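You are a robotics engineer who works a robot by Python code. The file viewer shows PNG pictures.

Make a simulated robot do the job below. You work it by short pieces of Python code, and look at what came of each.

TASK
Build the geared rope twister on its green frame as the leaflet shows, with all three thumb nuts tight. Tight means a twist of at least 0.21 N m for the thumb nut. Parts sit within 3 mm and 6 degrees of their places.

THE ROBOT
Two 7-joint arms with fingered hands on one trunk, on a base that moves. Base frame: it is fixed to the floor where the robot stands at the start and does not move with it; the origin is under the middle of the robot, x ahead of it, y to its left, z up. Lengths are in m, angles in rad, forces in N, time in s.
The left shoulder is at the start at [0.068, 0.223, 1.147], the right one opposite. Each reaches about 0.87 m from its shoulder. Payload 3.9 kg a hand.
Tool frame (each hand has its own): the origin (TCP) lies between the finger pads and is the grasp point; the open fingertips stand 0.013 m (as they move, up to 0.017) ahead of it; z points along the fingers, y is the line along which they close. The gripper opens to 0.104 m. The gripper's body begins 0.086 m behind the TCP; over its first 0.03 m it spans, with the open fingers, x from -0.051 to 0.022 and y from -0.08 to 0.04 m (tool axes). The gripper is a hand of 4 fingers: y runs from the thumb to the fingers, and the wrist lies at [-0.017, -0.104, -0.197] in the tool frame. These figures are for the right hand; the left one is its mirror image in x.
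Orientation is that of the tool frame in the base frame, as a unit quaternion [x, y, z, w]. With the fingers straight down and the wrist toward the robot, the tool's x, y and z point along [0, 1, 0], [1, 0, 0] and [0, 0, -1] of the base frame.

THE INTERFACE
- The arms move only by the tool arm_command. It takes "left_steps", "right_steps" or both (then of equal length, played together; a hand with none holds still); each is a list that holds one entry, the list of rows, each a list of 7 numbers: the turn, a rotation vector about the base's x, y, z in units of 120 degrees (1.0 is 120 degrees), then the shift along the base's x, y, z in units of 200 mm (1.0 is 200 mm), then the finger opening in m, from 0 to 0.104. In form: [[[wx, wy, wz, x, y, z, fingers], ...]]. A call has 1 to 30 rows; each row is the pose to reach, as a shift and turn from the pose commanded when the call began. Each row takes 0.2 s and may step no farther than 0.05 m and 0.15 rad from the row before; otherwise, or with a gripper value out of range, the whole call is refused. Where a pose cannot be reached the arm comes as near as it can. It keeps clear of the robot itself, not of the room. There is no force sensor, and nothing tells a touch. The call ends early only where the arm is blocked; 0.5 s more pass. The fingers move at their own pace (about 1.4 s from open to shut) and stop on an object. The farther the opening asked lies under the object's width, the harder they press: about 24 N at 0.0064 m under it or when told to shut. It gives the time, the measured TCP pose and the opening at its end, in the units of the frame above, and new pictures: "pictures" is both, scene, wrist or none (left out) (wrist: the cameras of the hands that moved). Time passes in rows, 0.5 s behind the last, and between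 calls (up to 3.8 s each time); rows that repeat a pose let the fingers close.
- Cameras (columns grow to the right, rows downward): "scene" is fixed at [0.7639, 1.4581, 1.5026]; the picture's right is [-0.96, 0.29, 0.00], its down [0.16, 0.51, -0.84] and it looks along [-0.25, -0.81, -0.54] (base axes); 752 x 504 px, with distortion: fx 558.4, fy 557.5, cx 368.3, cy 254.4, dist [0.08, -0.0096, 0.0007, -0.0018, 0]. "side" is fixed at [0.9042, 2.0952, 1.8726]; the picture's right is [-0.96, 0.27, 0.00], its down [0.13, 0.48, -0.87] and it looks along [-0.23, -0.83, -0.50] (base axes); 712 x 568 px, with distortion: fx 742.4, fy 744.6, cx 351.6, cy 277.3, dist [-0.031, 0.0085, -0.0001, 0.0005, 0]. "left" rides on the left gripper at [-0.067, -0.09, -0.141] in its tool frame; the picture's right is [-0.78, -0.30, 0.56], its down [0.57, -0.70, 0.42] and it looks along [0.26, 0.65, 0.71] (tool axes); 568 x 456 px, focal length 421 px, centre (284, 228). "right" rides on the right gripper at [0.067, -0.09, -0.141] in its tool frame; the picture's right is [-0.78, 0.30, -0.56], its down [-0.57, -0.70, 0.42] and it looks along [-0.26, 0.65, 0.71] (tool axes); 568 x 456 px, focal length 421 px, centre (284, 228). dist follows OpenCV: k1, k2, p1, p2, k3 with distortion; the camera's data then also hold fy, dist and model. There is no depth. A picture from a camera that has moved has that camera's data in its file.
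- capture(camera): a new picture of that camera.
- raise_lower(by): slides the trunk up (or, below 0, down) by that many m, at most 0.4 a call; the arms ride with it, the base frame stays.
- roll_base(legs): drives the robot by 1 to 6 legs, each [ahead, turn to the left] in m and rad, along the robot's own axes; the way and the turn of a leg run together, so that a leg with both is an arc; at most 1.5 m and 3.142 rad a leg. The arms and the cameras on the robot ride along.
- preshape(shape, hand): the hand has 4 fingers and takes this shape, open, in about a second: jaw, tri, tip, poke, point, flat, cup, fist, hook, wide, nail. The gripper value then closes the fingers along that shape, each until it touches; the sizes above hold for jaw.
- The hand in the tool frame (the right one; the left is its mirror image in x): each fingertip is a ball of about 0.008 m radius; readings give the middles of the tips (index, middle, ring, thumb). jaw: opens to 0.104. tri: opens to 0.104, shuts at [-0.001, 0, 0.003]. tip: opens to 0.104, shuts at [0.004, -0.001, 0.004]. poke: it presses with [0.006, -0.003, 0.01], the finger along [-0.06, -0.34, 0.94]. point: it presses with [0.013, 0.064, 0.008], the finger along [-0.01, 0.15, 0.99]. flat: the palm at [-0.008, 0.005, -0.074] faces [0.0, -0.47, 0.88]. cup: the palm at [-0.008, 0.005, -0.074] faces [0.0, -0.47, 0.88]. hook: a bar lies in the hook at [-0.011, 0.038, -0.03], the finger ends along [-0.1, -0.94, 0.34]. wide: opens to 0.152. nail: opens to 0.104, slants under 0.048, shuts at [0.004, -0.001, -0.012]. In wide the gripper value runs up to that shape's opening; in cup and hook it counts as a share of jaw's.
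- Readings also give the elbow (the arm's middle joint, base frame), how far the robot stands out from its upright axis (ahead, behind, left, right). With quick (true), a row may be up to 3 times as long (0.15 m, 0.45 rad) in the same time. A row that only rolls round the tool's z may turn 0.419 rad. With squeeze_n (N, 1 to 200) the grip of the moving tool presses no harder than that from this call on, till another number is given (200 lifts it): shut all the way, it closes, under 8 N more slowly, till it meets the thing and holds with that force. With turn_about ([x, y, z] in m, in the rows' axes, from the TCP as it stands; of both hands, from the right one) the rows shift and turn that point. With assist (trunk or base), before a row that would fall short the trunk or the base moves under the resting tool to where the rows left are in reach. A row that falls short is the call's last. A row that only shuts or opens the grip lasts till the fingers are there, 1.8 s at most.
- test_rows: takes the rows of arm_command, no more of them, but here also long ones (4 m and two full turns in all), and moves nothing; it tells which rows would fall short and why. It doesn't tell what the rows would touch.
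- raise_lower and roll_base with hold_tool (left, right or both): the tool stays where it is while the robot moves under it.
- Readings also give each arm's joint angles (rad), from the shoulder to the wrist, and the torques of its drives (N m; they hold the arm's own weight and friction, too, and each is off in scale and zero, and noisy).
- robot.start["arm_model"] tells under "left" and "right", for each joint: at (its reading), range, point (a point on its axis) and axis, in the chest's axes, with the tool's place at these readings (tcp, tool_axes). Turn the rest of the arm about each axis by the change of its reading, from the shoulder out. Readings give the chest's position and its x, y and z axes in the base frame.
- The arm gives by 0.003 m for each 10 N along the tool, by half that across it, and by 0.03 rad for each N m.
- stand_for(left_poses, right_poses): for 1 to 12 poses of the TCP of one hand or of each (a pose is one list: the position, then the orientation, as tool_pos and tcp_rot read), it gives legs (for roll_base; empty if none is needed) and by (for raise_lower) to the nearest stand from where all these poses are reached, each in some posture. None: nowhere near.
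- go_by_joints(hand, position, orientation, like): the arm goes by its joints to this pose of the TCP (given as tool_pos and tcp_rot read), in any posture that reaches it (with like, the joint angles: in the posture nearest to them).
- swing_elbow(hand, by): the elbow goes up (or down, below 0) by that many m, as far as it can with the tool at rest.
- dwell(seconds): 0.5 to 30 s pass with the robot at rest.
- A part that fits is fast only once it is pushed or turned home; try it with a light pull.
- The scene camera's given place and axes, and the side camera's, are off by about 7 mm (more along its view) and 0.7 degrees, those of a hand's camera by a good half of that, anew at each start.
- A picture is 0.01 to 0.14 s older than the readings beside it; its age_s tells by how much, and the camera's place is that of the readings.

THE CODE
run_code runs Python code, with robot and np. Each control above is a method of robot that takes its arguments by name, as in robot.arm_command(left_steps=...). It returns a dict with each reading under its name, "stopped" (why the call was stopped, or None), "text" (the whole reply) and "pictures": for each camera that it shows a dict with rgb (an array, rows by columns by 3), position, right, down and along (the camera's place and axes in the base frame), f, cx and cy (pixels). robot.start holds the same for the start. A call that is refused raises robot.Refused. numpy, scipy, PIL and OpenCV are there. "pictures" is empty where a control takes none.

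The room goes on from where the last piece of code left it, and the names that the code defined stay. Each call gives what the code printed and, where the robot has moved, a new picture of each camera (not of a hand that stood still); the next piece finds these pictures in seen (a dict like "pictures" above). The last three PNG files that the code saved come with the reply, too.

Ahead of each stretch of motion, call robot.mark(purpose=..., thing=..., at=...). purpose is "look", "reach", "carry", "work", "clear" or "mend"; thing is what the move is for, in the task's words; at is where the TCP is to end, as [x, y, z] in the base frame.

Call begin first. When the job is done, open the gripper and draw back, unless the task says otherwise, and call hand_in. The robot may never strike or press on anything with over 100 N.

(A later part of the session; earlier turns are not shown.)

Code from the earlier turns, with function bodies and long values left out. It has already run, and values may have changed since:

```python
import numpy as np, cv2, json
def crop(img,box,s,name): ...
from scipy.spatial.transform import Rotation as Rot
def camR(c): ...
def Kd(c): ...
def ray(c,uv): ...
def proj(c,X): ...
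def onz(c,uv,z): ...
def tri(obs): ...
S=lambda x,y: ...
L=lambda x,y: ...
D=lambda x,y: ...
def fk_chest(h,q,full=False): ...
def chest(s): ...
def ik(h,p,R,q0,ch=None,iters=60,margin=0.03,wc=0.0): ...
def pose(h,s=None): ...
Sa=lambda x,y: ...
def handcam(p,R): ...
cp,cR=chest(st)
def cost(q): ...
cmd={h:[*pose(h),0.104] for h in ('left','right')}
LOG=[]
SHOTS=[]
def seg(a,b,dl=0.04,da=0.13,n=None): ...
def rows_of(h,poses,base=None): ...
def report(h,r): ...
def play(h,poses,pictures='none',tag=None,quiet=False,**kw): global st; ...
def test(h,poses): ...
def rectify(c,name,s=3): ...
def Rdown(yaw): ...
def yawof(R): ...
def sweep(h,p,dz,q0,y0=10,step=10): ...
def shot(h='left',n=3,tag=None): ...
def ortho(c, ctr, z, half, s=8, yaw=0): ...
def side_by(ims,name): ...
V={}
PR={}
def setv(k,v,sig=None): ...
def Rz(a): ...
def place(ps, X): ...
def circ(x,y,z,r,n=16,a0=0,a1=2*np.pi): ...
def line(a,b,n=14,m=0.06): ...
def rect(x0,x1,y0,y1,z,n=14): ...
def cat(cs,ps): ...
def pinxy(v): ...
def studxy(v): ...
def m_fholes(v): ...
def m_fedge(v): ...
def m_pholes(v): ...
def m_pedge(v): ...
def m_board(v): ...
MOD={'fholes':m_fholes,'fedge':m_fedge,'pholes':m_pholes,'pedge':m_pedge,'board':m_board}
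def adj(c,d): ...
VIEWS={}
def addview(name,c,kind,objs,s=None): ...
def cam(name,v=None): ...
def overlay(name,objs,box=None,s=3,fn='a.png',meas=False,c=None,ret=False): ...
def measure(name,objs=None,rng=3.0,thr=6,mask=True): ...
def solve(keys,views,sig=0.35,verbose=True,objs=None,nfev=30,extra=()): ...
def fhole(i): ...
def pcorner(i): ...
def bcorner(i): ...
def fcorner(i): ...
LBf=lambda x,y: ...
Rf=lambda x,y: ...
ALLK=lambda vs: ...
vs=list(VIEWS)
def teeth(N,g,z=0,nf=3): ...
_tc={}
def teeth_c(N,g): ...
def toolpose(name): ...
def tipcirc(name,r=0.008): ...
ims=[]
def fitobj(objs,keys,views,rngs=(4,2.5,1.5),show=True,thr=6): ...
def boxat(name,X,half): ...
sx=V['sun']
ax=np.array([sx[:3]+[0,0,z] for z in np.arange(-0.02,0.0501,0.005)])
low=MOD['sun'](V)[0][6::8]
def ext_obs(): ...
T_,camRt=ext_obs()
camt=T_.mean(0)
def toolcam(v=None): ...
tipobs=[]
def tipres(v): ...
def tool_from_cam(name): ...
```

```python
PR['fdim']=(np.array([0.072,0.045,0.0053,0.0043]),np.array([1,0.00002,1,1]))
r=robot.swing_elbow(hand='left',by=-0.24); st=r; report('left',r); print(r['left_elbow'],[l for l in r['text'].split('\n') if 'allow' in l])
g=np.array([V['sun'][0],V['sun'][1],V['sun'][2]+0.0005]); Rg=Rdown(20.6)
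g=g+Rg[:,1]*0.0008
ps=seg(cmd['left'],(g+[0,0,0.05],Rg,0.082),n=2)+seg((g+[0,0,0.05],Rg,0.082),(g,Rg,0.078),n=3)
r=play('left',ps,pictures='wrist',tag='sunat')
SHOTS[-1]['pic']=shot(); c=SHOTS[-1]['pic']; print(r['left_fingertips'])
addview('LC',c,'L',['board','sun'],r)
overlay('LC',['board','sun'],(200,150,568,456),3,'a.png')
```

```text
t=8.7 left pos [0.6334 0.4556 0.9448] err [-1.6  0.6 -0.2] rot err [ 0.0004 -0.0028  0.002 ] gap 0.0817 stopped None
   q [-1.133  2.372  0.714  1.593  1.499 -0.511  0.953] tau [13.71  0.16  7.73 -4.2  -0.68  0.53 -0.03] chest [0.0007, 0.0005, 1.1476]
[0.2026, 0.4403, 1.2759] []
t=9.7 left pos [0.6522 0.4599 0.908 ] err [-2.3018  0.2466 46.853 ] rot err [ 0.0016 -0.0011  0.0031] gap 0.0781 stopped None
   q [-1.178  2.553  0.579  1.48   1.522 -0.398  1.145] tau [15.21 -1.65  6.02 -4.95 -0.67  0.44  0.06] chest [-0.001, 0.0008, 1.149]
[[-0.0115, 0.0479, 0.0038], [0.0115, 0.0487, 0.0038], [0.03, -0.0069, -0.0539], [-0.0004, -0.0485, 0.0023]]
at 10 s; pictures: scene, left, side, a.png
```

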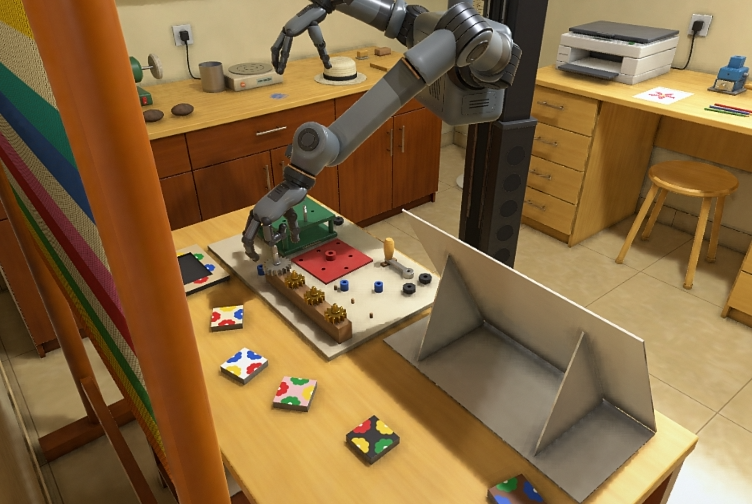

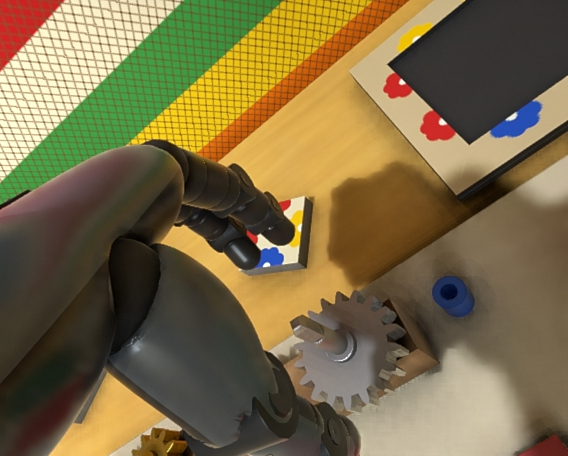

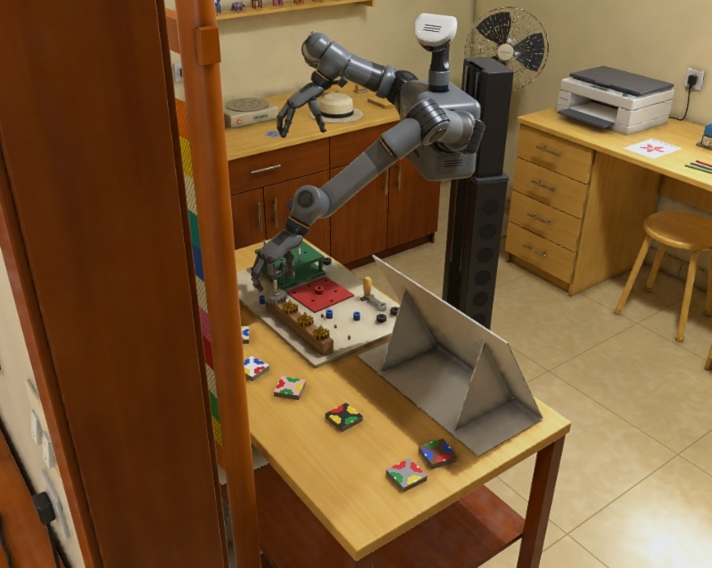

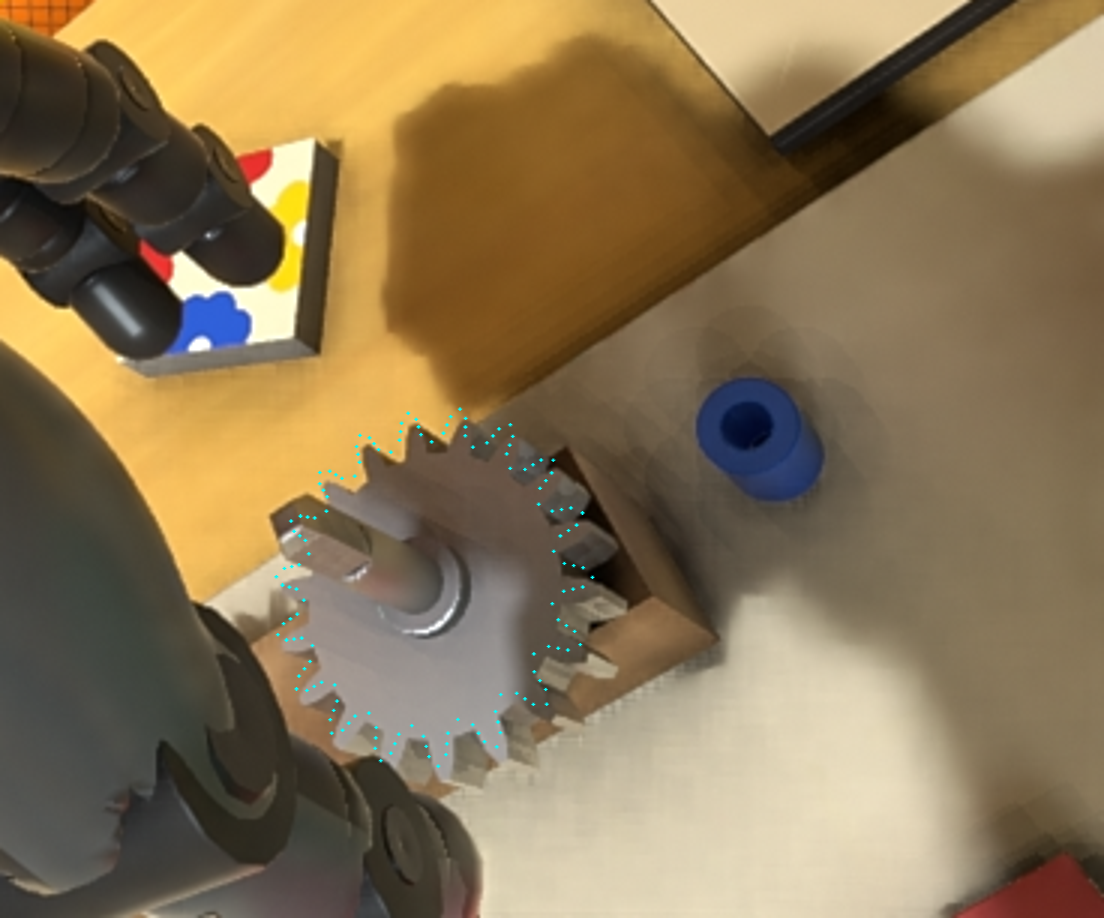

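```python
print(LOG[-1][3]['text'].split('time:')[0]); print([l for l in LOG[-1][3]['text'].split('\n') if ':' not in l or 'short' in l])
qn=np.array(st['left_joint angles'])
def manifold(p,R,q,sgn,n=70,step=0.06):
    out=[]; q,e=ik('left',p,R,q,margin=-1.0); prev=None
    for i in range(n):
        pp,RR,pt,axs=fk_chest('left',q,True); out.append((q.copy(),pt[3]+cp))
        J=np.vstack([np.cross(axs,pp-pt).T,axs.T]); nv=np.linalg.svd(J)[2][-1]
        if prev is None:
            dz=fk_chest('left',q+1e-3*nv,True)[2][3][2]-pt[3][2]; nv*=np.sign(dz)*sgn
        elif nv@prev<0: nv=-nv
        prev=nv; q,e=ik('left',p,R,q+step*nv,margin=-1.0)
    return out
for dz in (0,0.04,0.07):
    m=manifold(np.array([0.652,0.459,0.908+dz]),Rdown(20.6),qn,-1)
    print('dz',dz,'min j1',min(q[0] for q,e in m))
    if dz==0.04:
        for q,e in m[::6]: print(q.round(2),e.round(3))
```

```text
['left hand out of reach, approached as far as the arm can: row 3 (row 3: joint 1, 2 at its end (1 is at the shoulder); short by 0.013 m and 0.0 rad)']
dz 0 min j1 -2.151795157327818
dz 0.04 min j1 -2.1517421497531317
[-1.09  2.51  0.6   1.5   1.61 -0.49  1.03] [0.228 0.413 1.285]
[-1.26  2.42  0.86  1.49  1.48 -0.6   1.02] [0.218 0.433 1.263]
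[-1.45  2.37  1.12  1.48  1.38 -0.68  1.  ] [0.212 0.446 1.243]
[-1.66  2.34  1.39  1.47  1.3  -0.76  0.97] [0.207 0.455 1.223]
[-1.87  2.35  1.66  1.47  1.21 -0.83  0.94] [0.204 0.461 1.203]
[-2.07  2.37  1.93  1.46  1.13 -0.9   0.9 ] [0.201 0.464 1.182]
[-2.15  2.39  2.04  1.46  1.1  -0.93  0.88] [0.2   0.464 1.172]
[-2.15  2.39  2.04  1.46  1.1  -0.93  0.88] [0.2   0.464 1.172]
[-2.15  2.39  2.04  1.46  1.1  -0.93  0.88] [0.2   0.464 1.172]
[-2.15  2.39  2.04  1.46  1.1  -0.93  0.88] [0.2   0.464 1.172]
[-2.15  2.39  2.04  1.46  1.1  -0.93  0.88] [0.2   0.464 1.172]
[-2.15  2.39  2.04  1.46  1.1  -0.93  0.88] [0.2   0.464 1.172]
dz 0.07 min j1 -2.1513103501084823
at 10 s; pictures: none, as the robot has not moved
```

```python
pa=np.array([0.64,0.455,0.985]); Ra=Rdown(20.6)
qa,e=ik('left',pa,Ra,qn); print(qa,e)
for seed in ([0.43,0.94,-0.2,1.52,0.75,-1.19,0.41],[0.3,0.7,0.2,1.6,0.6,-1.4,0.2],[0.7,1.2,-0.6,1.6,1.0,-1.1,0.6]):
    qb,e=ik('left',pa,Ra,seed); print('to',qb,e,fk_chest('left',qb,True)[2][3]+cp)
    for t in np.linspace(0,1,7):
        p,R=fk_chest('left',qa+(qb-qa)*t); print('   ',p+cp,R[:,2].round(2))
def manifold2(p,yaw,q):
    for sg in (1,-1):
        for qq,e in manifold(p,Rdown(yaw),q,sg,n=25)[::6]: print(sg,qq.round(2),e.round(3))
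manifold2(np.array([0.58,0.268,0.89]),20,np.array([0.38,0.96,-0.45,2.08,0.55,-1.43,0.95]))
```

```text
[-0.9565  2.4362  0.5836  1.5797  1.6245 -0.5794  0.9884] 3.6557723062446904e-07
to [ 0.5287  1.012  -0.1502  1.645   0.725  -1.455   0.6221] 4.896684925641892e-07 [0.2184 0.4516 1.0365]
    [0.6419 0.4543 0.9835] [-0.  0. -1.]
    [0.6054 0.5607 1.0549] [ 0.07  0.1  -0.99]
    [0.5601 0.6307 1.073 ] [ 0.08  0.13 -0.99]
    [0.5355 0.6563 1.0483] [ 0.07  0.1  -0.99]
    [0.5462 0.6333 1.0069] [ 0.04  0.04 -1.  ]
    [0.588  0.5634 0.9783] [ 0.01 -0.   -1.  ]
    [0.6419 0.4543 0.9835] [-0.  0. -1.]
to [ 0.5602  0.7345  0.0583  1.6051  0.4695 -1.5894  0.425 ] 1.1364385881682208e-06 [0.2458 0.4007 0.9906]
    [0.6419 0.4543 0.9835] [-0.  0. -1.]
    [0.6032 0.5728 1.0684] [ 0.09  0.13 -0.99]
    [0.5507 0.6531 1.089 ] [ 0.11  0.17 -0.98]
    [0.5218 0.6838 1.0575] [ 0.09  0.15 -0.98]
    [0.5348 0.6584 1.0068] [ 0.06  0.08 -0.99]
    [0.5835 0.5786 0.9737] [ 0.03  0.02 -1.  ]
    [0.6418 0.4543 0.9835] [-0.  0. -1.]
to [ 0.6341  1.3546 -0.5102  1.6883  0.9995 -1.2194  0.8219] 2.6795388318645775e-07 [0.1958 0.4876 1.1189]
    [0.6419 0.4543 0.9835] [-0.  0. -1.]
    [0.6093 0.5491 1.0464] [ 0.06  0.09 -0.99]
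    [0.571  0.6105 1.0647] [ 0.08  0.1  -0.99]
    [0.5505 0.6321 1.0463] [ 0.07  0.07 -1.  ]
    [0.5596 0.611  1.0121] [ 0.05  0.02 -1.  ]
    [0.595  0.5493 0.9855] [ 0.02 -0.02 -1.  ]
    [0.6419 0.4543 0.9835] [-0.  0. -1.]
1 [ 0.4   0.91 -0.5   2.05  0.44 -1.52  1.11] [0.198 0.434 0.989]
1 [ 0.51  1.11 -0.67  2.08  0.56 -1.42  1.27] [0.204 0.462 1.041]
1 [ 0.66  1.26 -0.88  2.1   0.65 -1.32  1.4 ] [0.211 0.475 1.091]
1 [ 0.86  1.37 -1.11  2.12  0.71 -1.22  1.5 ] [0.218 0.479 1.133]
1 [ 1.08  1.42 -1.37  2.13  0.74 -1.14  1.58] [0.225 0.476 1.168]
-1 [ 0.4   0.91 -0.5   2.05  0.44 -1.52  1.11] [0.198 0.434 0.989]
-1 [ 0.34  0.7  -0.36  2.02  0.29 -1.6   0.94] [0.194 0.393 0.944]
-1 [ 0.31  0.47 -0.25  1.99  0.13 -1.65  0.75] [0.192 0.341 0.909]
-1 [ 0.31  0.25 -0.13  1.95 -0.05 -1.67  0.56] [0.193 0.284 0.889]
-1 [ 0.33  0.03 -0.01  1.92 -0.22 -1.65  0.38] [0.197 0.224 0.884]
at 10 s; pictures: none, as the robot has not moved
```

```python
def reg(name,objs=None,rngs=(6,3,1.8),show=True):
    objs=objs or VIEWS[name]['objs']; fitobj(objs,['d_'+name],[name],rngs,show)
reg('LC')
p,R=tool_from_cam('LC'); print(p,yawof(R))
pm,Rm=pose('left',st)
# commanded pose after a short row is unknown: probe it without moving
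tr=robot.test_rows(left_steps=[[[0,0,0,0,0,0,0.078]]]); print(tr['text'])
print([pm+Rm@np.array(t) for t in st['left_fingertips']])
for pb,yw in (((0.5,0.43,1.06),-12),((0.48,0.43,1.05),-12),((0.48,0.44,1.02),-15),((0.46,0.44,1.02),-10)):
    q=qn.copy()
    for pp,RR,_ in seg((pm,Rm,0),(np.array(pb),Rdown(yw),0),n=20): q,e=ik('left',pp,RR,q)
    m=manifold(np.array(pb),Rdown(yw),q,-1,n=30); print(pb,q.round(2),'min j1',round(min(x[0] for x,_ in m),2),m[-1][0].round(2),m[-1][1].round(2))
```

```text
LC/board:35,0.14 LC/sun:121,0.22
   d_LC [-0.61 -1.34  0.76 -2.21  1.45  1.02] +- [0.29 0.29 0.26 1.09 1.22 0.76]
[0.6532 0.4605 0.9084] 20.76585571177672
every row is in reach
left fingertips at the last pose, as now bent (base frame): [[0.702, 0.466, 0.904], [0.695, 0.487, 0.904], [0.636, 0.485, 0.962], [0.607, 0.441, 0.906]]
[array([0.7011, 0.4661, 0.9043]), array([0.6937, 0.4879, 0.9043]), array([0.635 , 0.4854, 0.9619]), array([0.607 , 0.4423, 0.9056])]
(0.5, 0.43, 1.06) [-0.56  1.67  0.76  2.03  1.67 -1.07  0.2 ] min j1 -0.56 [ 0.33  0.83  0.45  2.06  1.03 -1.88  0.04] [0.18 0.44 0.98]
(0.48, 0.43, 1.05) [-0.59  1.57  0.8   2.11  1.62 -1.11  0.2 ] min j1 -0.59 [ 0.31  0.73  0.51  2.13  0.97 -1.96 -0.01] [0.18 0.42 0.96]
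(0.48, 0.44, 1.02) [-0.64  1.57  0.76  2.08  1.64 -1.03  0.1 ] min j1 -0.64 [ 0.24  0.7   0.53  2.11  0.98 -1.89 -0.11] [0.16 0.42 0.95]
(0.46, 0.44, 1.02) [-0.67  1.47  0.81  2.18  1.53 -1.1   0.21] min j1 -0.67 [ 0.23  0.62  0.57  2.19  0.88 -1.96 -0.07] [0.16 0.4  0.94]
at 10 s; pictures: scene, side
```

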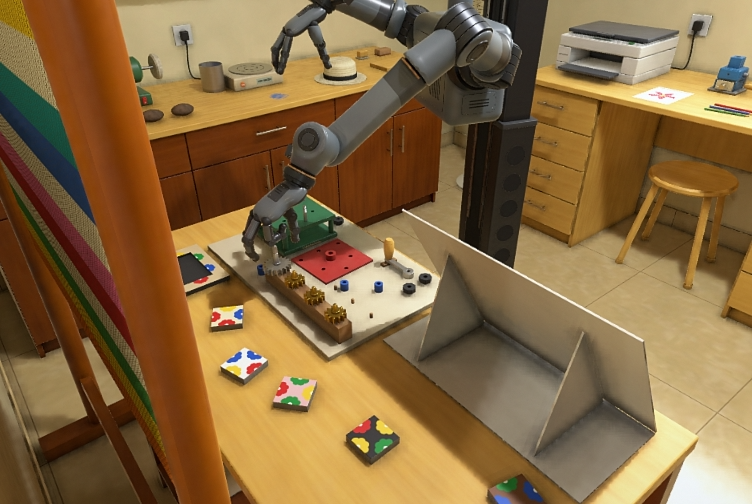

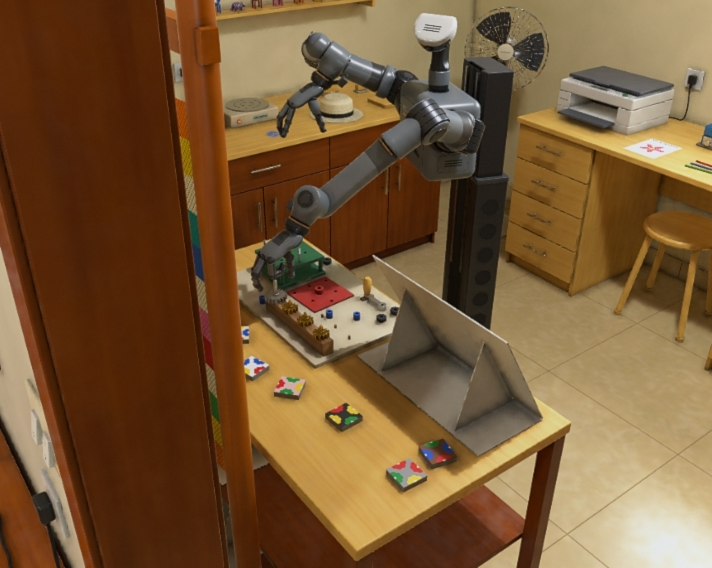

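```python
cmd['left']=[np.array([0.653,0.4602,0.9083]),Rdown(20.6),0.078]
def path(h,wps,dl=0.04,da=0.13):
    out=[];a=cmd[h]
    for w in wps:
        out+=seg(a,w[:3],dl,da,n=w[3] if len(w)>3 else None); a=w[:3]
    return out
robot.mark(purpose='mend',thing='arm posture for the big gear',at=[0.49,0.435,1.03])
r=play('left',path('left',[(np.array([0.645,0.459,0.945]),Rdown(19),0.078),(np.array([0.49,0.435,1.03]),Rdown(-14),0.078)]))
print(r['left_elbow'])
if r['left_joint angles'][1]<1.8:
    r=robot.swing_elbow(hand='left',by=float(1.0-r['left_elbow'][2])); st=r; report('left',r); print(r['left_elbow'])
cD=shot(); SHOTS.append(dict(h='left',pic=cD,s=st,tag='wayD'))
addview('LD',cD,'L',['fholes','fedge','pholes','pedge','board','sun'],st); reg('LD')
```

```text
t=11.4 left pos [0.489  0.4343 1.0283] err [-1.  -0.7 -1.7] rot err [-0.0007 -0.0056 -0.0023] gap 0.0755 stopped None
   q [-0.627  1.599  0.759  2.08   1.63  -1.03   0.141] tau [ 6.95  8.11 10.41 -1.02 -0.76  0.7  -0.02] chest [-0.001, 0.0006, 1.149]
[0.042, 0.5116, 1.18]
t=13.1 left pos [0.4886 0.4334 1.0292] err [-1.4 -1.6 -0.8] rot err [-0.0016 -0.0012 -0.001 ] gap 0.0755 stopped None
   q [ 0.106  0.963  0.468  2.107  1.18  -1.677  0.049] tau [ 9.31 10.32  7.19  2.92 -0.61  0.81  0.02] chest [-0.0, -0.0004, 1.1474]
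[0.1215, 0.4674, 0.9964]
LD/fholes:64,0.13 LD/fedge:66,0.16 LD/pholes:96,0.52 LD/pedge:77,0.24 LD/board:62,0.13 LD/sun:100,0.18
   d_LD [-0.13  0.53 -0.07 -1.38  1.34  0.99] +- [0.26 0.24 0.13 0.53 0.65 0.44]
at 13 s; pictures: scene, left, side
```

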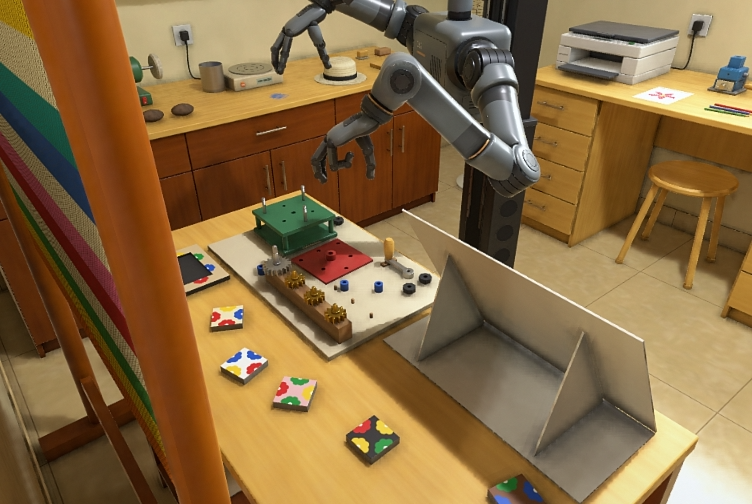

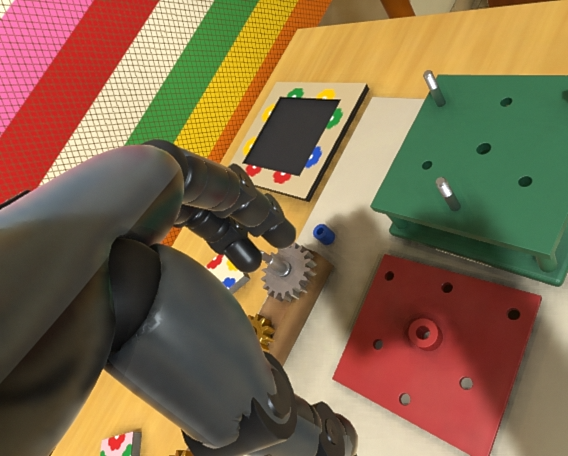

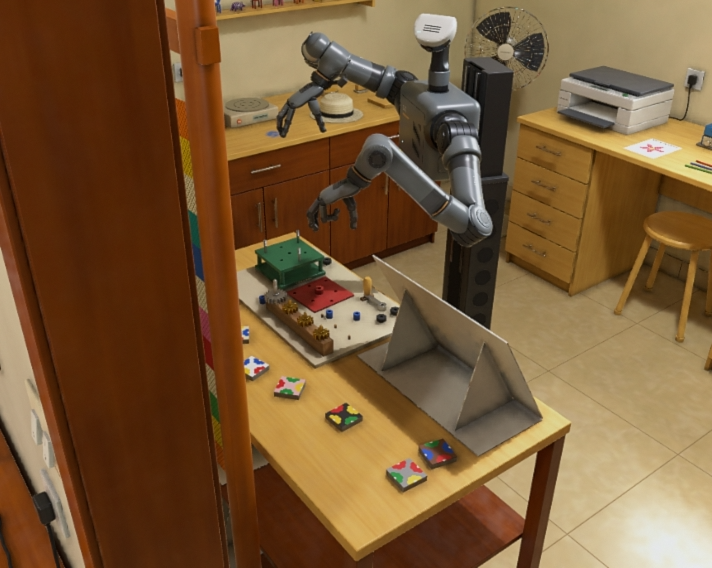

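```python
T_,camRt=ext_obs(); print(T_*1000); camt=T_.mean(0)
vs=list(VIEWS)
solve(ALLK(vs)+['sun','sdim'],vs,extra=[tipres],nfev=6)
p,R=tool_from_cam('LD'); print((p-cmd['left'][0])*1000)
cmd['left'][0]=cmd['left'][0]+np.array([-0.001,-0.001,-0.001])
Rg=Rdown(20.6); g=np.array([V['sun'][0],V['sun'][1],V['sun'][2]+0.0005])+Rg[:,1]*0.0008
robot.mark(purpose='reach',thing='big gear',at=[float(x) for x in g])
ps=path('left',[(g+[-0.012,0,0.085],Rdown(18),0.078),(g+[0,0,0.05],Rg,0.078,1),(g+[0,0,0.02],Rg,0.078,1),(g,Rg,0.078,2)])
tr=robot.test_rows(left_steps=rows_of('left',ps)); print(tr['text'])
if tr['text'].startswith('every'):
    r=play('left',ps,pictures='wrist',tag='sunat')
    SHOTS[-1]['pic']=shot(); c=SHOTS[-1]['pic']; print(r['left_fingertips'],r['left_elbow'])
    addview('LE',c,'L',['board','sun'],r); reg('LE'); p,R=tool_from_cam('LE'); print('cam-based err',(p-g)*1000,Rot.from_matrix(R@Rg.T).as_rotvec())
    overlay('LE',['board','sun'],(200,150,568,456),3,'a.png')
```

```text
[[ -68.3979  -90.8979 -139.775 ]
 [ -66.798   -90.4956 -138.9362]
 [ -67.7428  -88.9528 -139.0129]
 [ -69.1391  -90.8413 -138.8988]
 [ -67.8679  -90.8223 -139.1269]
 [ -67.511   -90.0253 -139.3592]]
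L0/fholes:64,0.14 L0/fedge:64,0.10 L0/pholes:96,0.49 L0/pedge:80,0.36 L0/board:64,0.12 L0/sun:136,0.20 LA/fholes:64,0.16 LA/fedge:61,0.14 LA/pholes:96,0.42 LA/pedge:72,0.18 LA/board:64,0.11 LA/sun:136,0.17 LB/pholes:16,0.79 LB/pedge:11,0.25 LB/board:60,0.10 LB/sun:139,0.21 R0/fholes:16,0.31 R0/fedge:37,0.16 R0/board:64,0.13 S0/fholes:62,0.22 S0/pholes:96,0.19 S0/hc:2,0.21 S0/h1:2,0.11 S0/h2:2,0.05 S0/h3:2,0.17 D0/pholes:94,0.23 D0/hc:2,0.18 D0/h1:2,0.08 D0/h2:2,0.22 D0/h3:2,0.15 LC/board:35,0.11 LC/sun:121,0.22 LD/fholes:64,0.12 LD/fedge:66,0.14 LD/pholes:96,0.47 LD/pedge:77,0.25 LD/board:62,0.14 LD/sun:100,0.17
   frame [  578.48   267.6    873.28 -2792.06] +- [1.43 0.8  1.67 2.76]
   fdim [71.78 45.    5.3   4.29] +- [0.1  0.02 0.08 0.04]
   plate [  525.5    407.25   817.03 -2719.39] +- [1.23 0.78 1.63 2.72]
   pdim [68.51 59.89 67.94 54.17 39.96 54.41  4.56  4.39] +- [0.1  0.13 0.14 0.11 0.13 0.17 0.05 0.06]
   board [856.44 345.99 814.22 360.03] +- [1.57 1.18 1.82 3.01]
   bdim [58.34 58.4 ] +- [0.19 0.15]
   extL [-2.44 -5.29 -2.54 -0.45  2.76 -7.08] +- [0.77 1.03 1.78 1.95 1.79 2.23]
   extR [ 0.89  1.43  2.32 -6.05  2.97  5.74] +- [1.92 1.62 2.26 2.96 3.67 3.65]
   extS [ -0.21  -2.     4.49  -0.51  -4.57 -13.55] +- [5.09 4.82 4.63 3.8  4.12 3.49]
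   extD [-0.12  2.47 -2.35  2.66 -1.45  6.1 ] +- [6.34 6.08 8.02 3.05 3.18 4.71]
   d_L0 [ 0.25  0.32  0.27  0.27 -0.22  0.03] +- [0.49 0.42 0.43 1.06 1.19 1.05]
   d_LA [ 0.59  0.   -0.49  1.65 -1.48 -1.34] +- [0.4  0.4  0.33 1.07 1.14 1.02]
   d_LB [-0.21 -0.13 -0.18 -0.1  -0.61 -0.47] +- [0.42 0.4  0.38 1.18 1.36 1.11]
   d_R0 [ 0.02  0.03  0.05 -0.49  0.24  0.47] +- [0.59 0.59 0.6  1.93 1.94 1.94]
   d_LC [-0.45 -0.95  0.45 -1.57  0.81  0.45] +- [0.45 0.44 0.42 1.39 1.49 1.16]
   d_LD [ 0.17  0.41 -0.08 -0.86  0.75  0.74] +- [0.39 0.41 0.33 1.08 1.14 1.02]
   sun [653.02 458.33 861.35 359.17] +- [1.16 0.83 1.62 2.85]
   sdim [29.58 23.4   1.15  2.48] +- [0.09 0.07 0.07 0.07]
[-1.3721 -1.072  -0.848 ]
every row is in reach
left fingertips at the last pose, as now bent (base frame): [[0.701, 0.465, 0.858], [0.695, 0.486, 0.858], [0.637, 0.484, 0.916], [0.61, 0.442, 0.86]]
t=15.5 left pos [0.6554 0.4602 0.8615] err [ 1.6324  1.5861 -0.347 ] rot err [ 0.0033 -0.0023 -0.0041] gap 0.0755 stopped None
   q [ 0.422  0.813 -0.164  1.492  0.527 -1.239  0.557] tau [14.07  9.08  7.81  5.58 -1.06  0.63  0.05] chest [0.0003, -0.0004, 1.1474]
[[-0.0103, 0.0464, 0.004], [0.0115, 0.047, 0.0039], [0.03, -0.0069, -0.0539], [-0.0003, -0.0478, 0.0017]] [0.21, 0.4204, 0.9768]
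LE/board:29,0.14 LE/sun:69,0.34
   d_LE [-0.23  1.11 -0.49  0.64  0.22  1.53] +- [0.25 0.26 0.28 1.19 1.28 0.77]
cam-based err [1.4975 0.5736 0.3487] [ 0.0032 -0.0029 -0.0031]
at 15 s; pictures: scene, left, side, a.png
```

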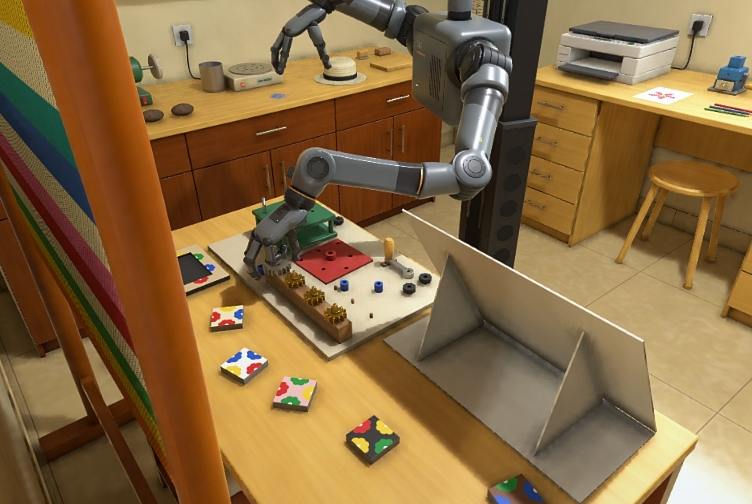

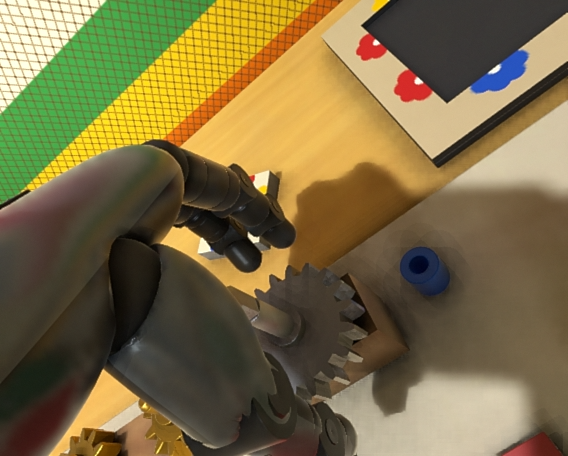

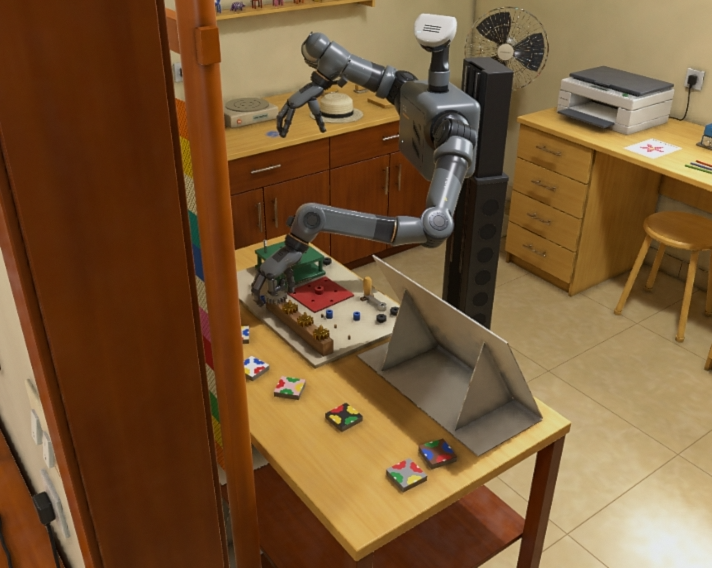

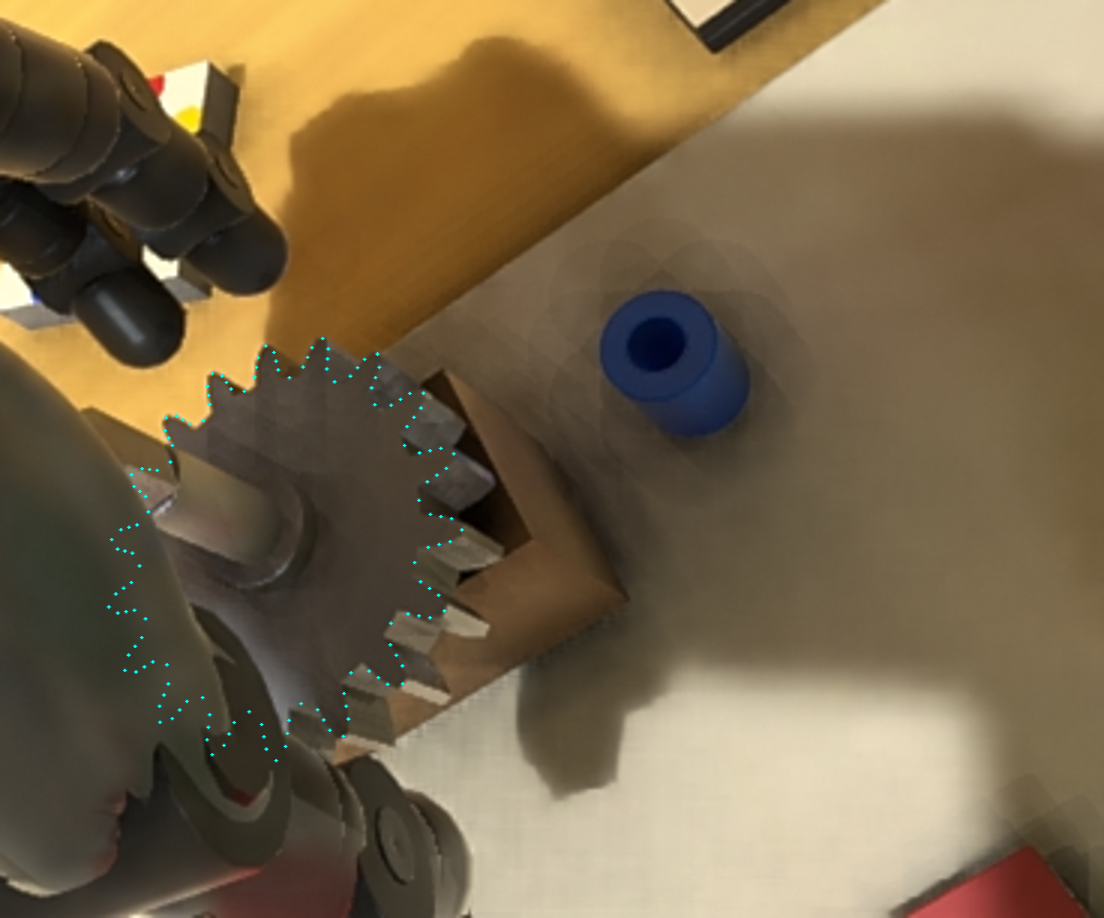

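```python
def resync(name,h='left',rot=False):
    p,R=tool_from_cam(name); d=p-cmd[h][0]; cmd[h][0]=p.copy(); print('resync',d*1000,Rot.from_matrix(R@cmd[h][1].T).as_rotvec())
    if rot: cmd[h][1]=R
resync('LE')
g2=g+[0,0,-0.0005]
r=play('left',[(g2,Rg,0.078),(g2,Rg,0.0)],squeeze_n=12,pictures='wrist',tag='sungrip')
print(r['left_fingertips'])
def newview(name,objs,regobjs=None,n=3,show=True):
    c=shot(n=n); SHOTS.append(dict(h='left',pic=c,s=st,tag=name)); addview(name,c,'L',objs,st)
    if regobjs!=[]: reg(name,regobjs,show=show)
    p,R=tool_from_cam(name); print(name,'tool',p*1000,'err',(p-cmd['left'][0])*1000,'rot',Rot.from_matrix(R@cmd['left'][1].T).as_rotvec())
newview('LF',['board'])
overlay('LF',['board','sun'],(200,150,568,456),3,'a.png')
```

```text
resync [1.4975 0.5736 0.3487] [ 0.0032 -0.0029 -0.0031]
t=16.9 left pos [0.6538 0.46   0.8617] err [0.0324 1.3861 0.353 ] rot err [ 0.0038 -0.0051 -0.0041] gap 0.0536 stopped None
   q [ 0.415  0.813 -0.161  1.501  0.525 -1.239  0.559] tau [14.43  9.01  7.49  5.23 -0.89  0.56  0.  ] chest [0.0004, -0.0004, 1.1474]
[[-0.0106, 0.0343, 0.0036], [0.0106, 0.0319, 0.0039], [0.03, -0.0069, -0.0539], [-0.0004, -0.0391, 0.0026]]
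LF/board:29,0.06
   d_LF [-0.   -0.24  0.04 -0.19 -0.26  0.39] +- [0.44 0.39 0.52 1.29 1.47 1.61]
LF tool [654.2592 459.296  861.3343] err [ 0.4915  0.6821 -0.0127] rot [ 0.0036 -0.005  -0.0049]
at 17 s; pictures: scene, left, side, a.png
```

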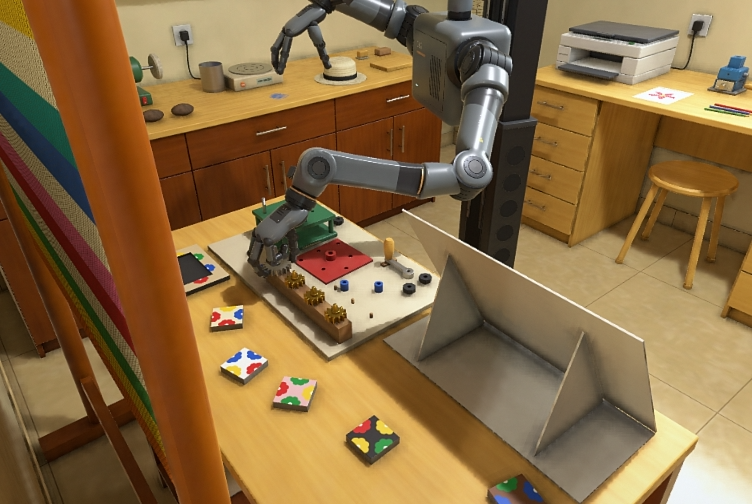

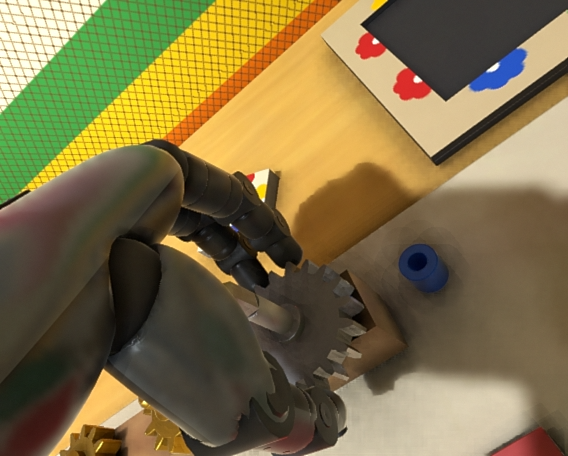

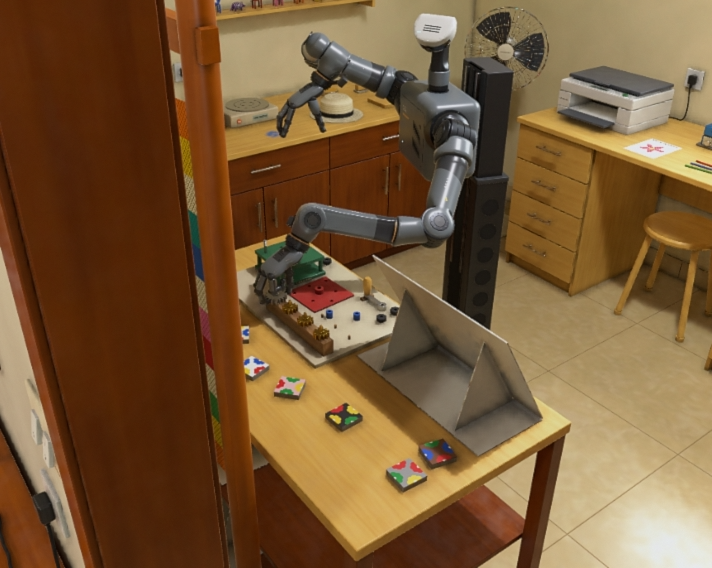

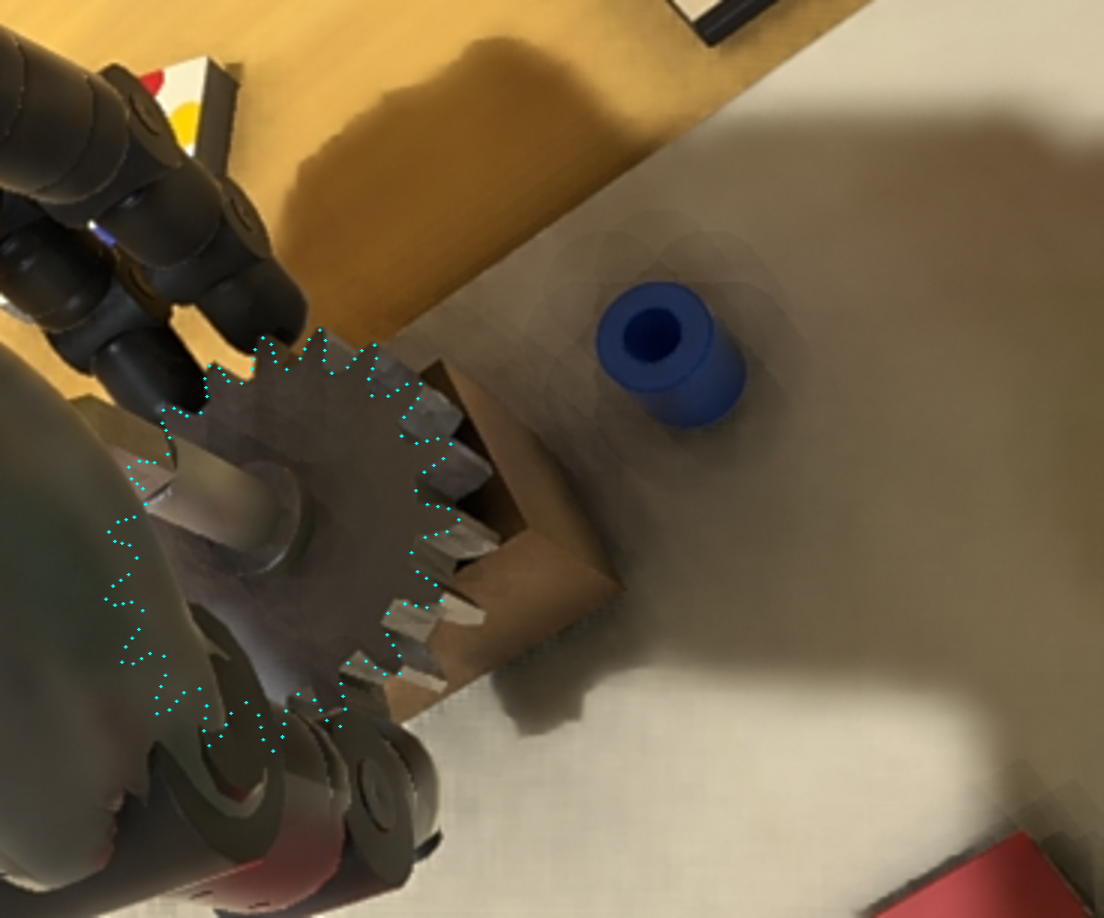

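```python
fc=V['frame'][:3].copy()
robot.mark(purpose='carry',thing='big gear',at=[float(fc[0]),float(fc[1]),float(fc[2]+0.014)])
p0=cmd['left'][0].copy(); dxy=np.r_[p0[:2]-V['sun'][:2],0]
over=fc+dxy+[0,0,0.075]
ps=path('left',[(p0+[0,0,0.008],Rg,0,1),(p0+[0,0,0.025],Rg,0,1),(p0+[0,0,0.06],Rg,0,1),(p0+[-0.008,-0.02,0.095],Rg,0,1),(over+[0.008,0.02,0.008],Rg,0),(over,Rg,0,1)])
r=play('left',ps); print(r['left_fingertips'],r['left_elbow'])
newview('LG',['fholes','fedge'])
overlay('LG',['fholes','fedge'],(200,100,568,456),3,'a.png')
def fixed(name,kind):
    addview(name,shot({'S':'scene','D':'side'}[kind],3),kind,[])
fixed('S1','S'); fixed('D1','D')
side_by([overlay(n,[],boxat(n,over-[0,0,0.02],45),8,ret=True) for n in ('S1','D1')],'b.png')
```

```text
t=19.4 left pos [0.5785 0.268  0.9472] err [-0.7269  0.1219 -1.0769] rot err [ 0.0049 -0.0034 -0.0025] gap 0.0497 stopped None
   q [ 0.435  0.723 -0.314  2.077  0.374 -1.742  0.934] tau [14.62  4.59  7.98  4.87 -1.29  0.69  0.01] chest [-0.0, 0.0001, 1.1468]
[[-0.0102, 0.032, 0.0045], [0.0106, 0.0319, 0.0039], [0.0306, -0.0038, -0.0651], [0.001, -0.0363, 0.0022]] [0.2198, 0.3981, 0.9618]
LG/fholes:34,0.46 LG/fedge:35,0.32
   d_LG [ 0.33  1.03 -0.01  1.22 -0.87 -0.28] +- [0.38 0.36 0.32 1.39 1.47 1.48]
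LG tool [579.4159 267.5754 947.7287] err [ 0.189  -0.3027 -0.5482] rot [ 0.0061 -0.0023 -0.0023]
at 19 s; pictures: scene, left, side, a.png, b.png
```

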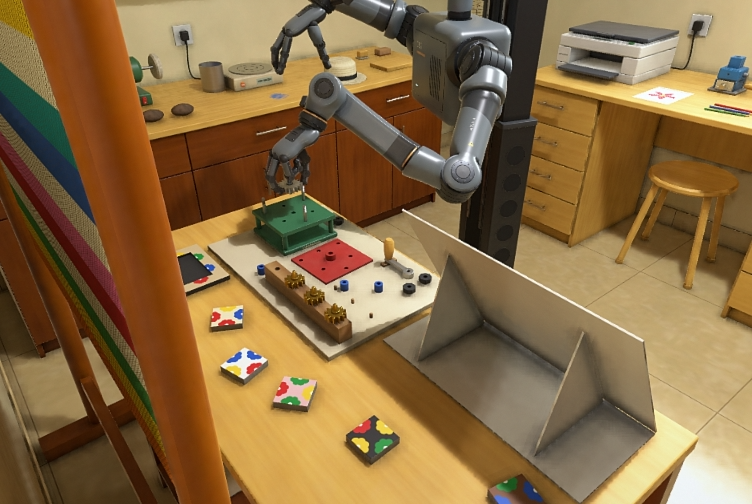

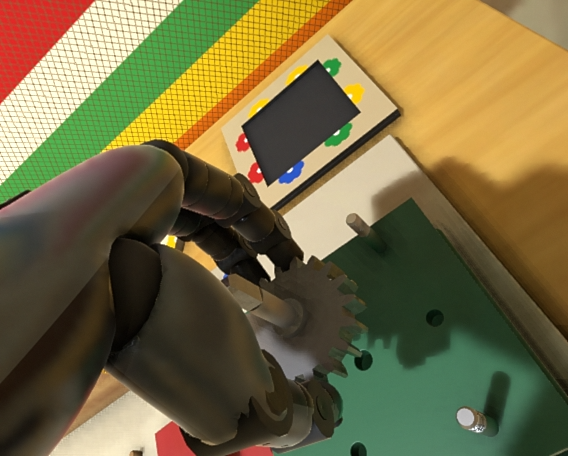

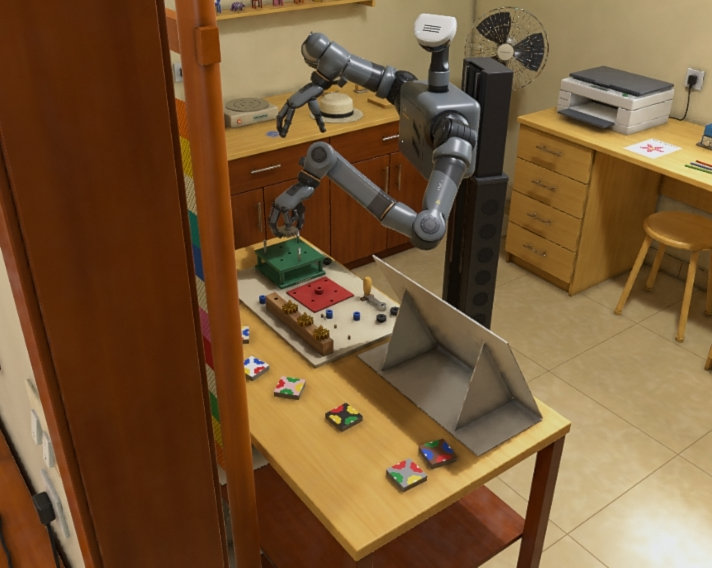

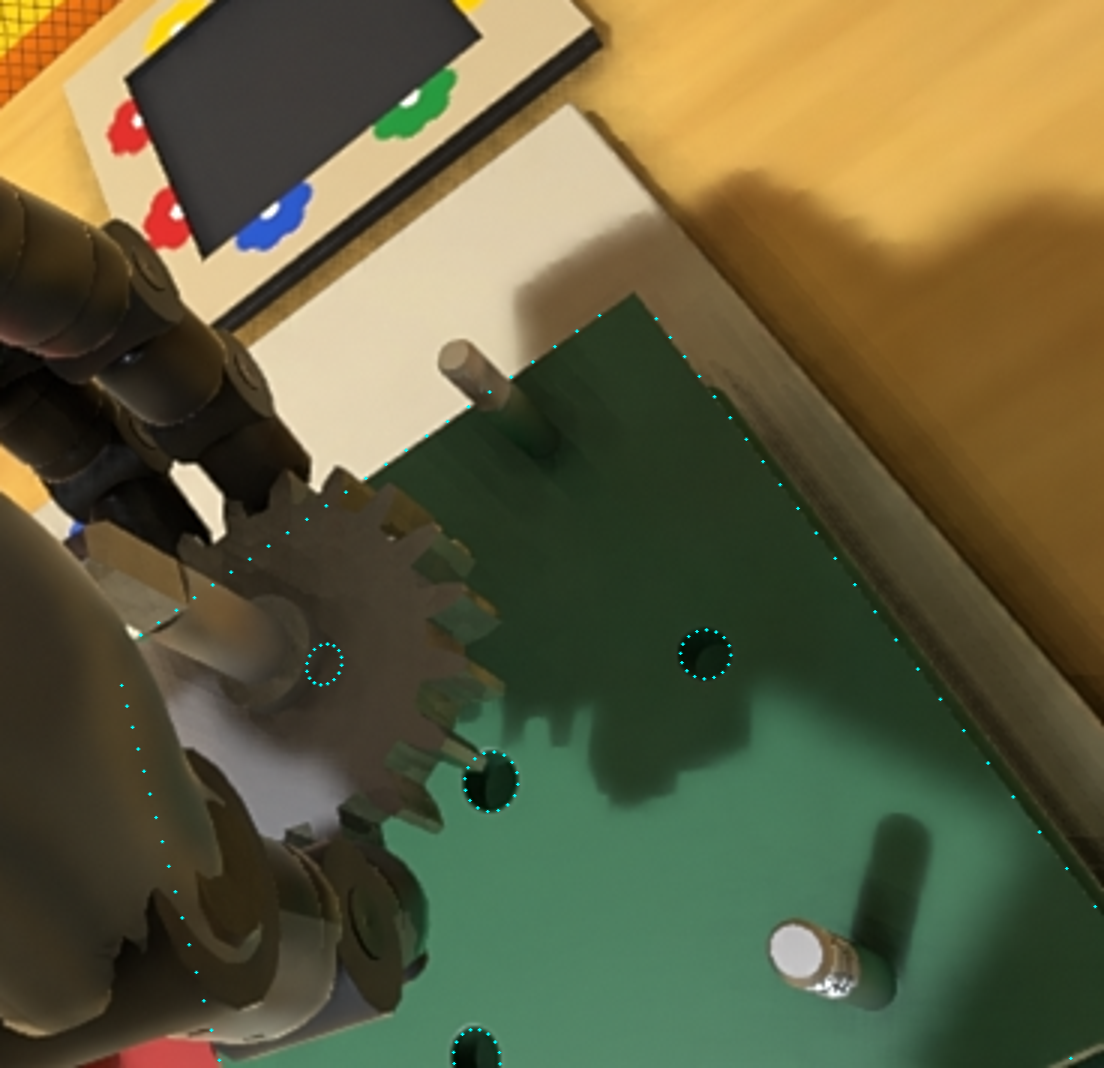

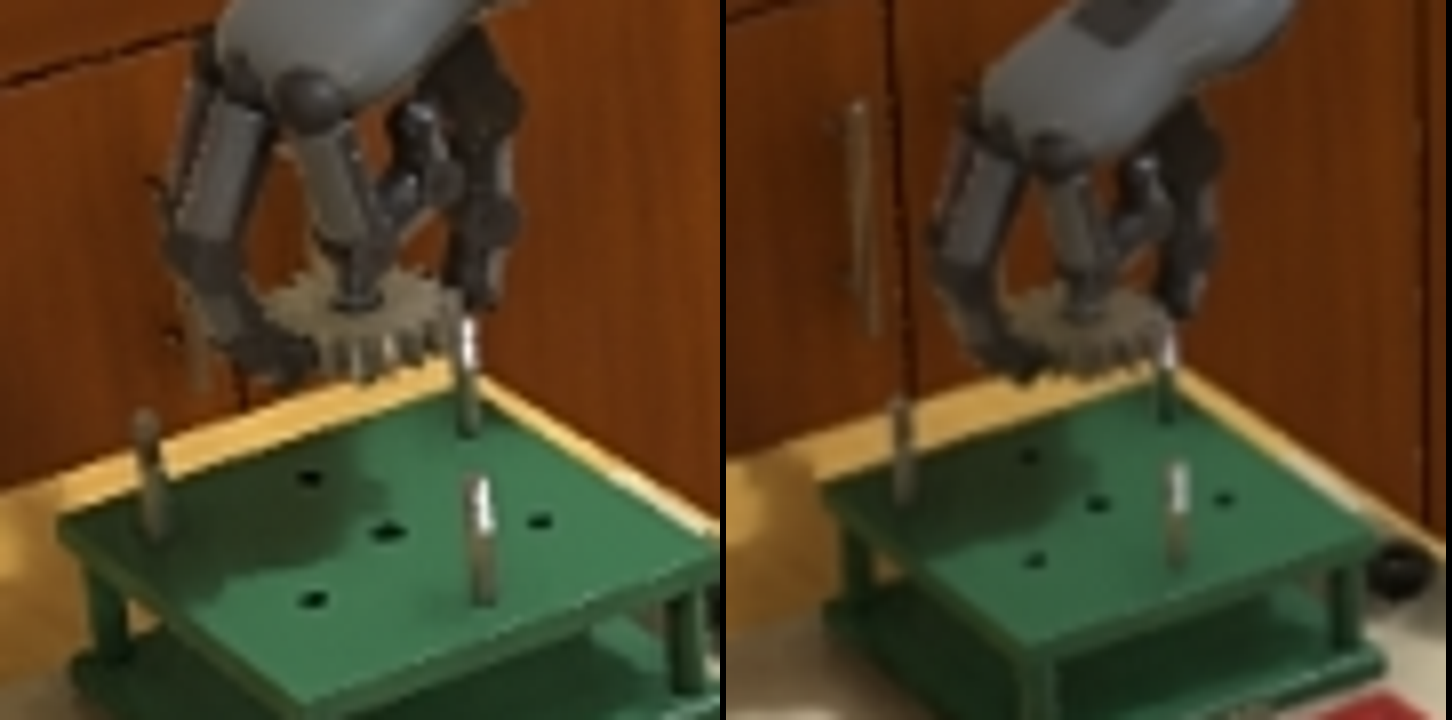

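```python
def bright(name,g=0.55,n=None):
    c=cam(name); c['rgb']=(255*(np.clip(VIEWS[name]['img'],0,255)/255.)**g).astype(np.uint8); return c
def reshoot(name,n=8):
    k={'L':'left','R':'right','S':'scene','D':'side'}[VIEWS[name]['kind']]
    ims=[robot.capture(camera=k)['pictures'][k]['rgb'].astype(np.float32) for i in range(n)]
    VIEWS[name]['img']=np.mean(ims,0); VIEWS[name]['c']['rgb']=VIEWS[name]['img'].round().astype(np.uint8)
reshoot('LG',6)
setv('sdim2',[0.008,0.002,0.0028,0.044,0.0105])
def sun_extra(v,key):
    d=v['sdim2']; return cat([circ(0,0,d[1],d[0],24)]+rect(-d[2],d[2],-d[2],d[2],d[3],3),v[key])
def sun_vert(v,key):
    d=v['sdim2']; g=v['sdim']; cs=[]
    for k in range(18):
        R=Rz(2*np.pi*k/18); cs.append(line(R@(g[0],-g[2],-d[4]),R@(g[0],g[2],-d[4]),1,0.5))
    return cat(cs,v[key])
MOD['sunx']=lambda v:sun_extra(v,'sun'); MOD['sunb']=lambda v:sun_vert(v,'sun')
side_by([overlay(n,['sunx','sunb'],boxat(n,V['sun'][:3]+[0,0,0.01],80),4.5,c=bright(n),ret=True) for n in ('LC','LE')],'a.png')
pG,RG=tool_from_cam('LG')
setv('sunH',[*(pG-dxy),np.radians(20.6),0,0])
MOD['sunH']=lambda v: cat(teeth_c(18,v['sdim']),v['sunH']); MOD['sunHx']=lambda v:sun_extra(v,'sunH'); MOD['sunHb']=lambda v:sun_vert(v,'sunH')
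overlay('LG',['sunH','sunHx','sunHb'],(210,230,390,410),7,'b.png',c=bright('LG'))
```

```text
at 19 s; pictures: a.png, b.png
```

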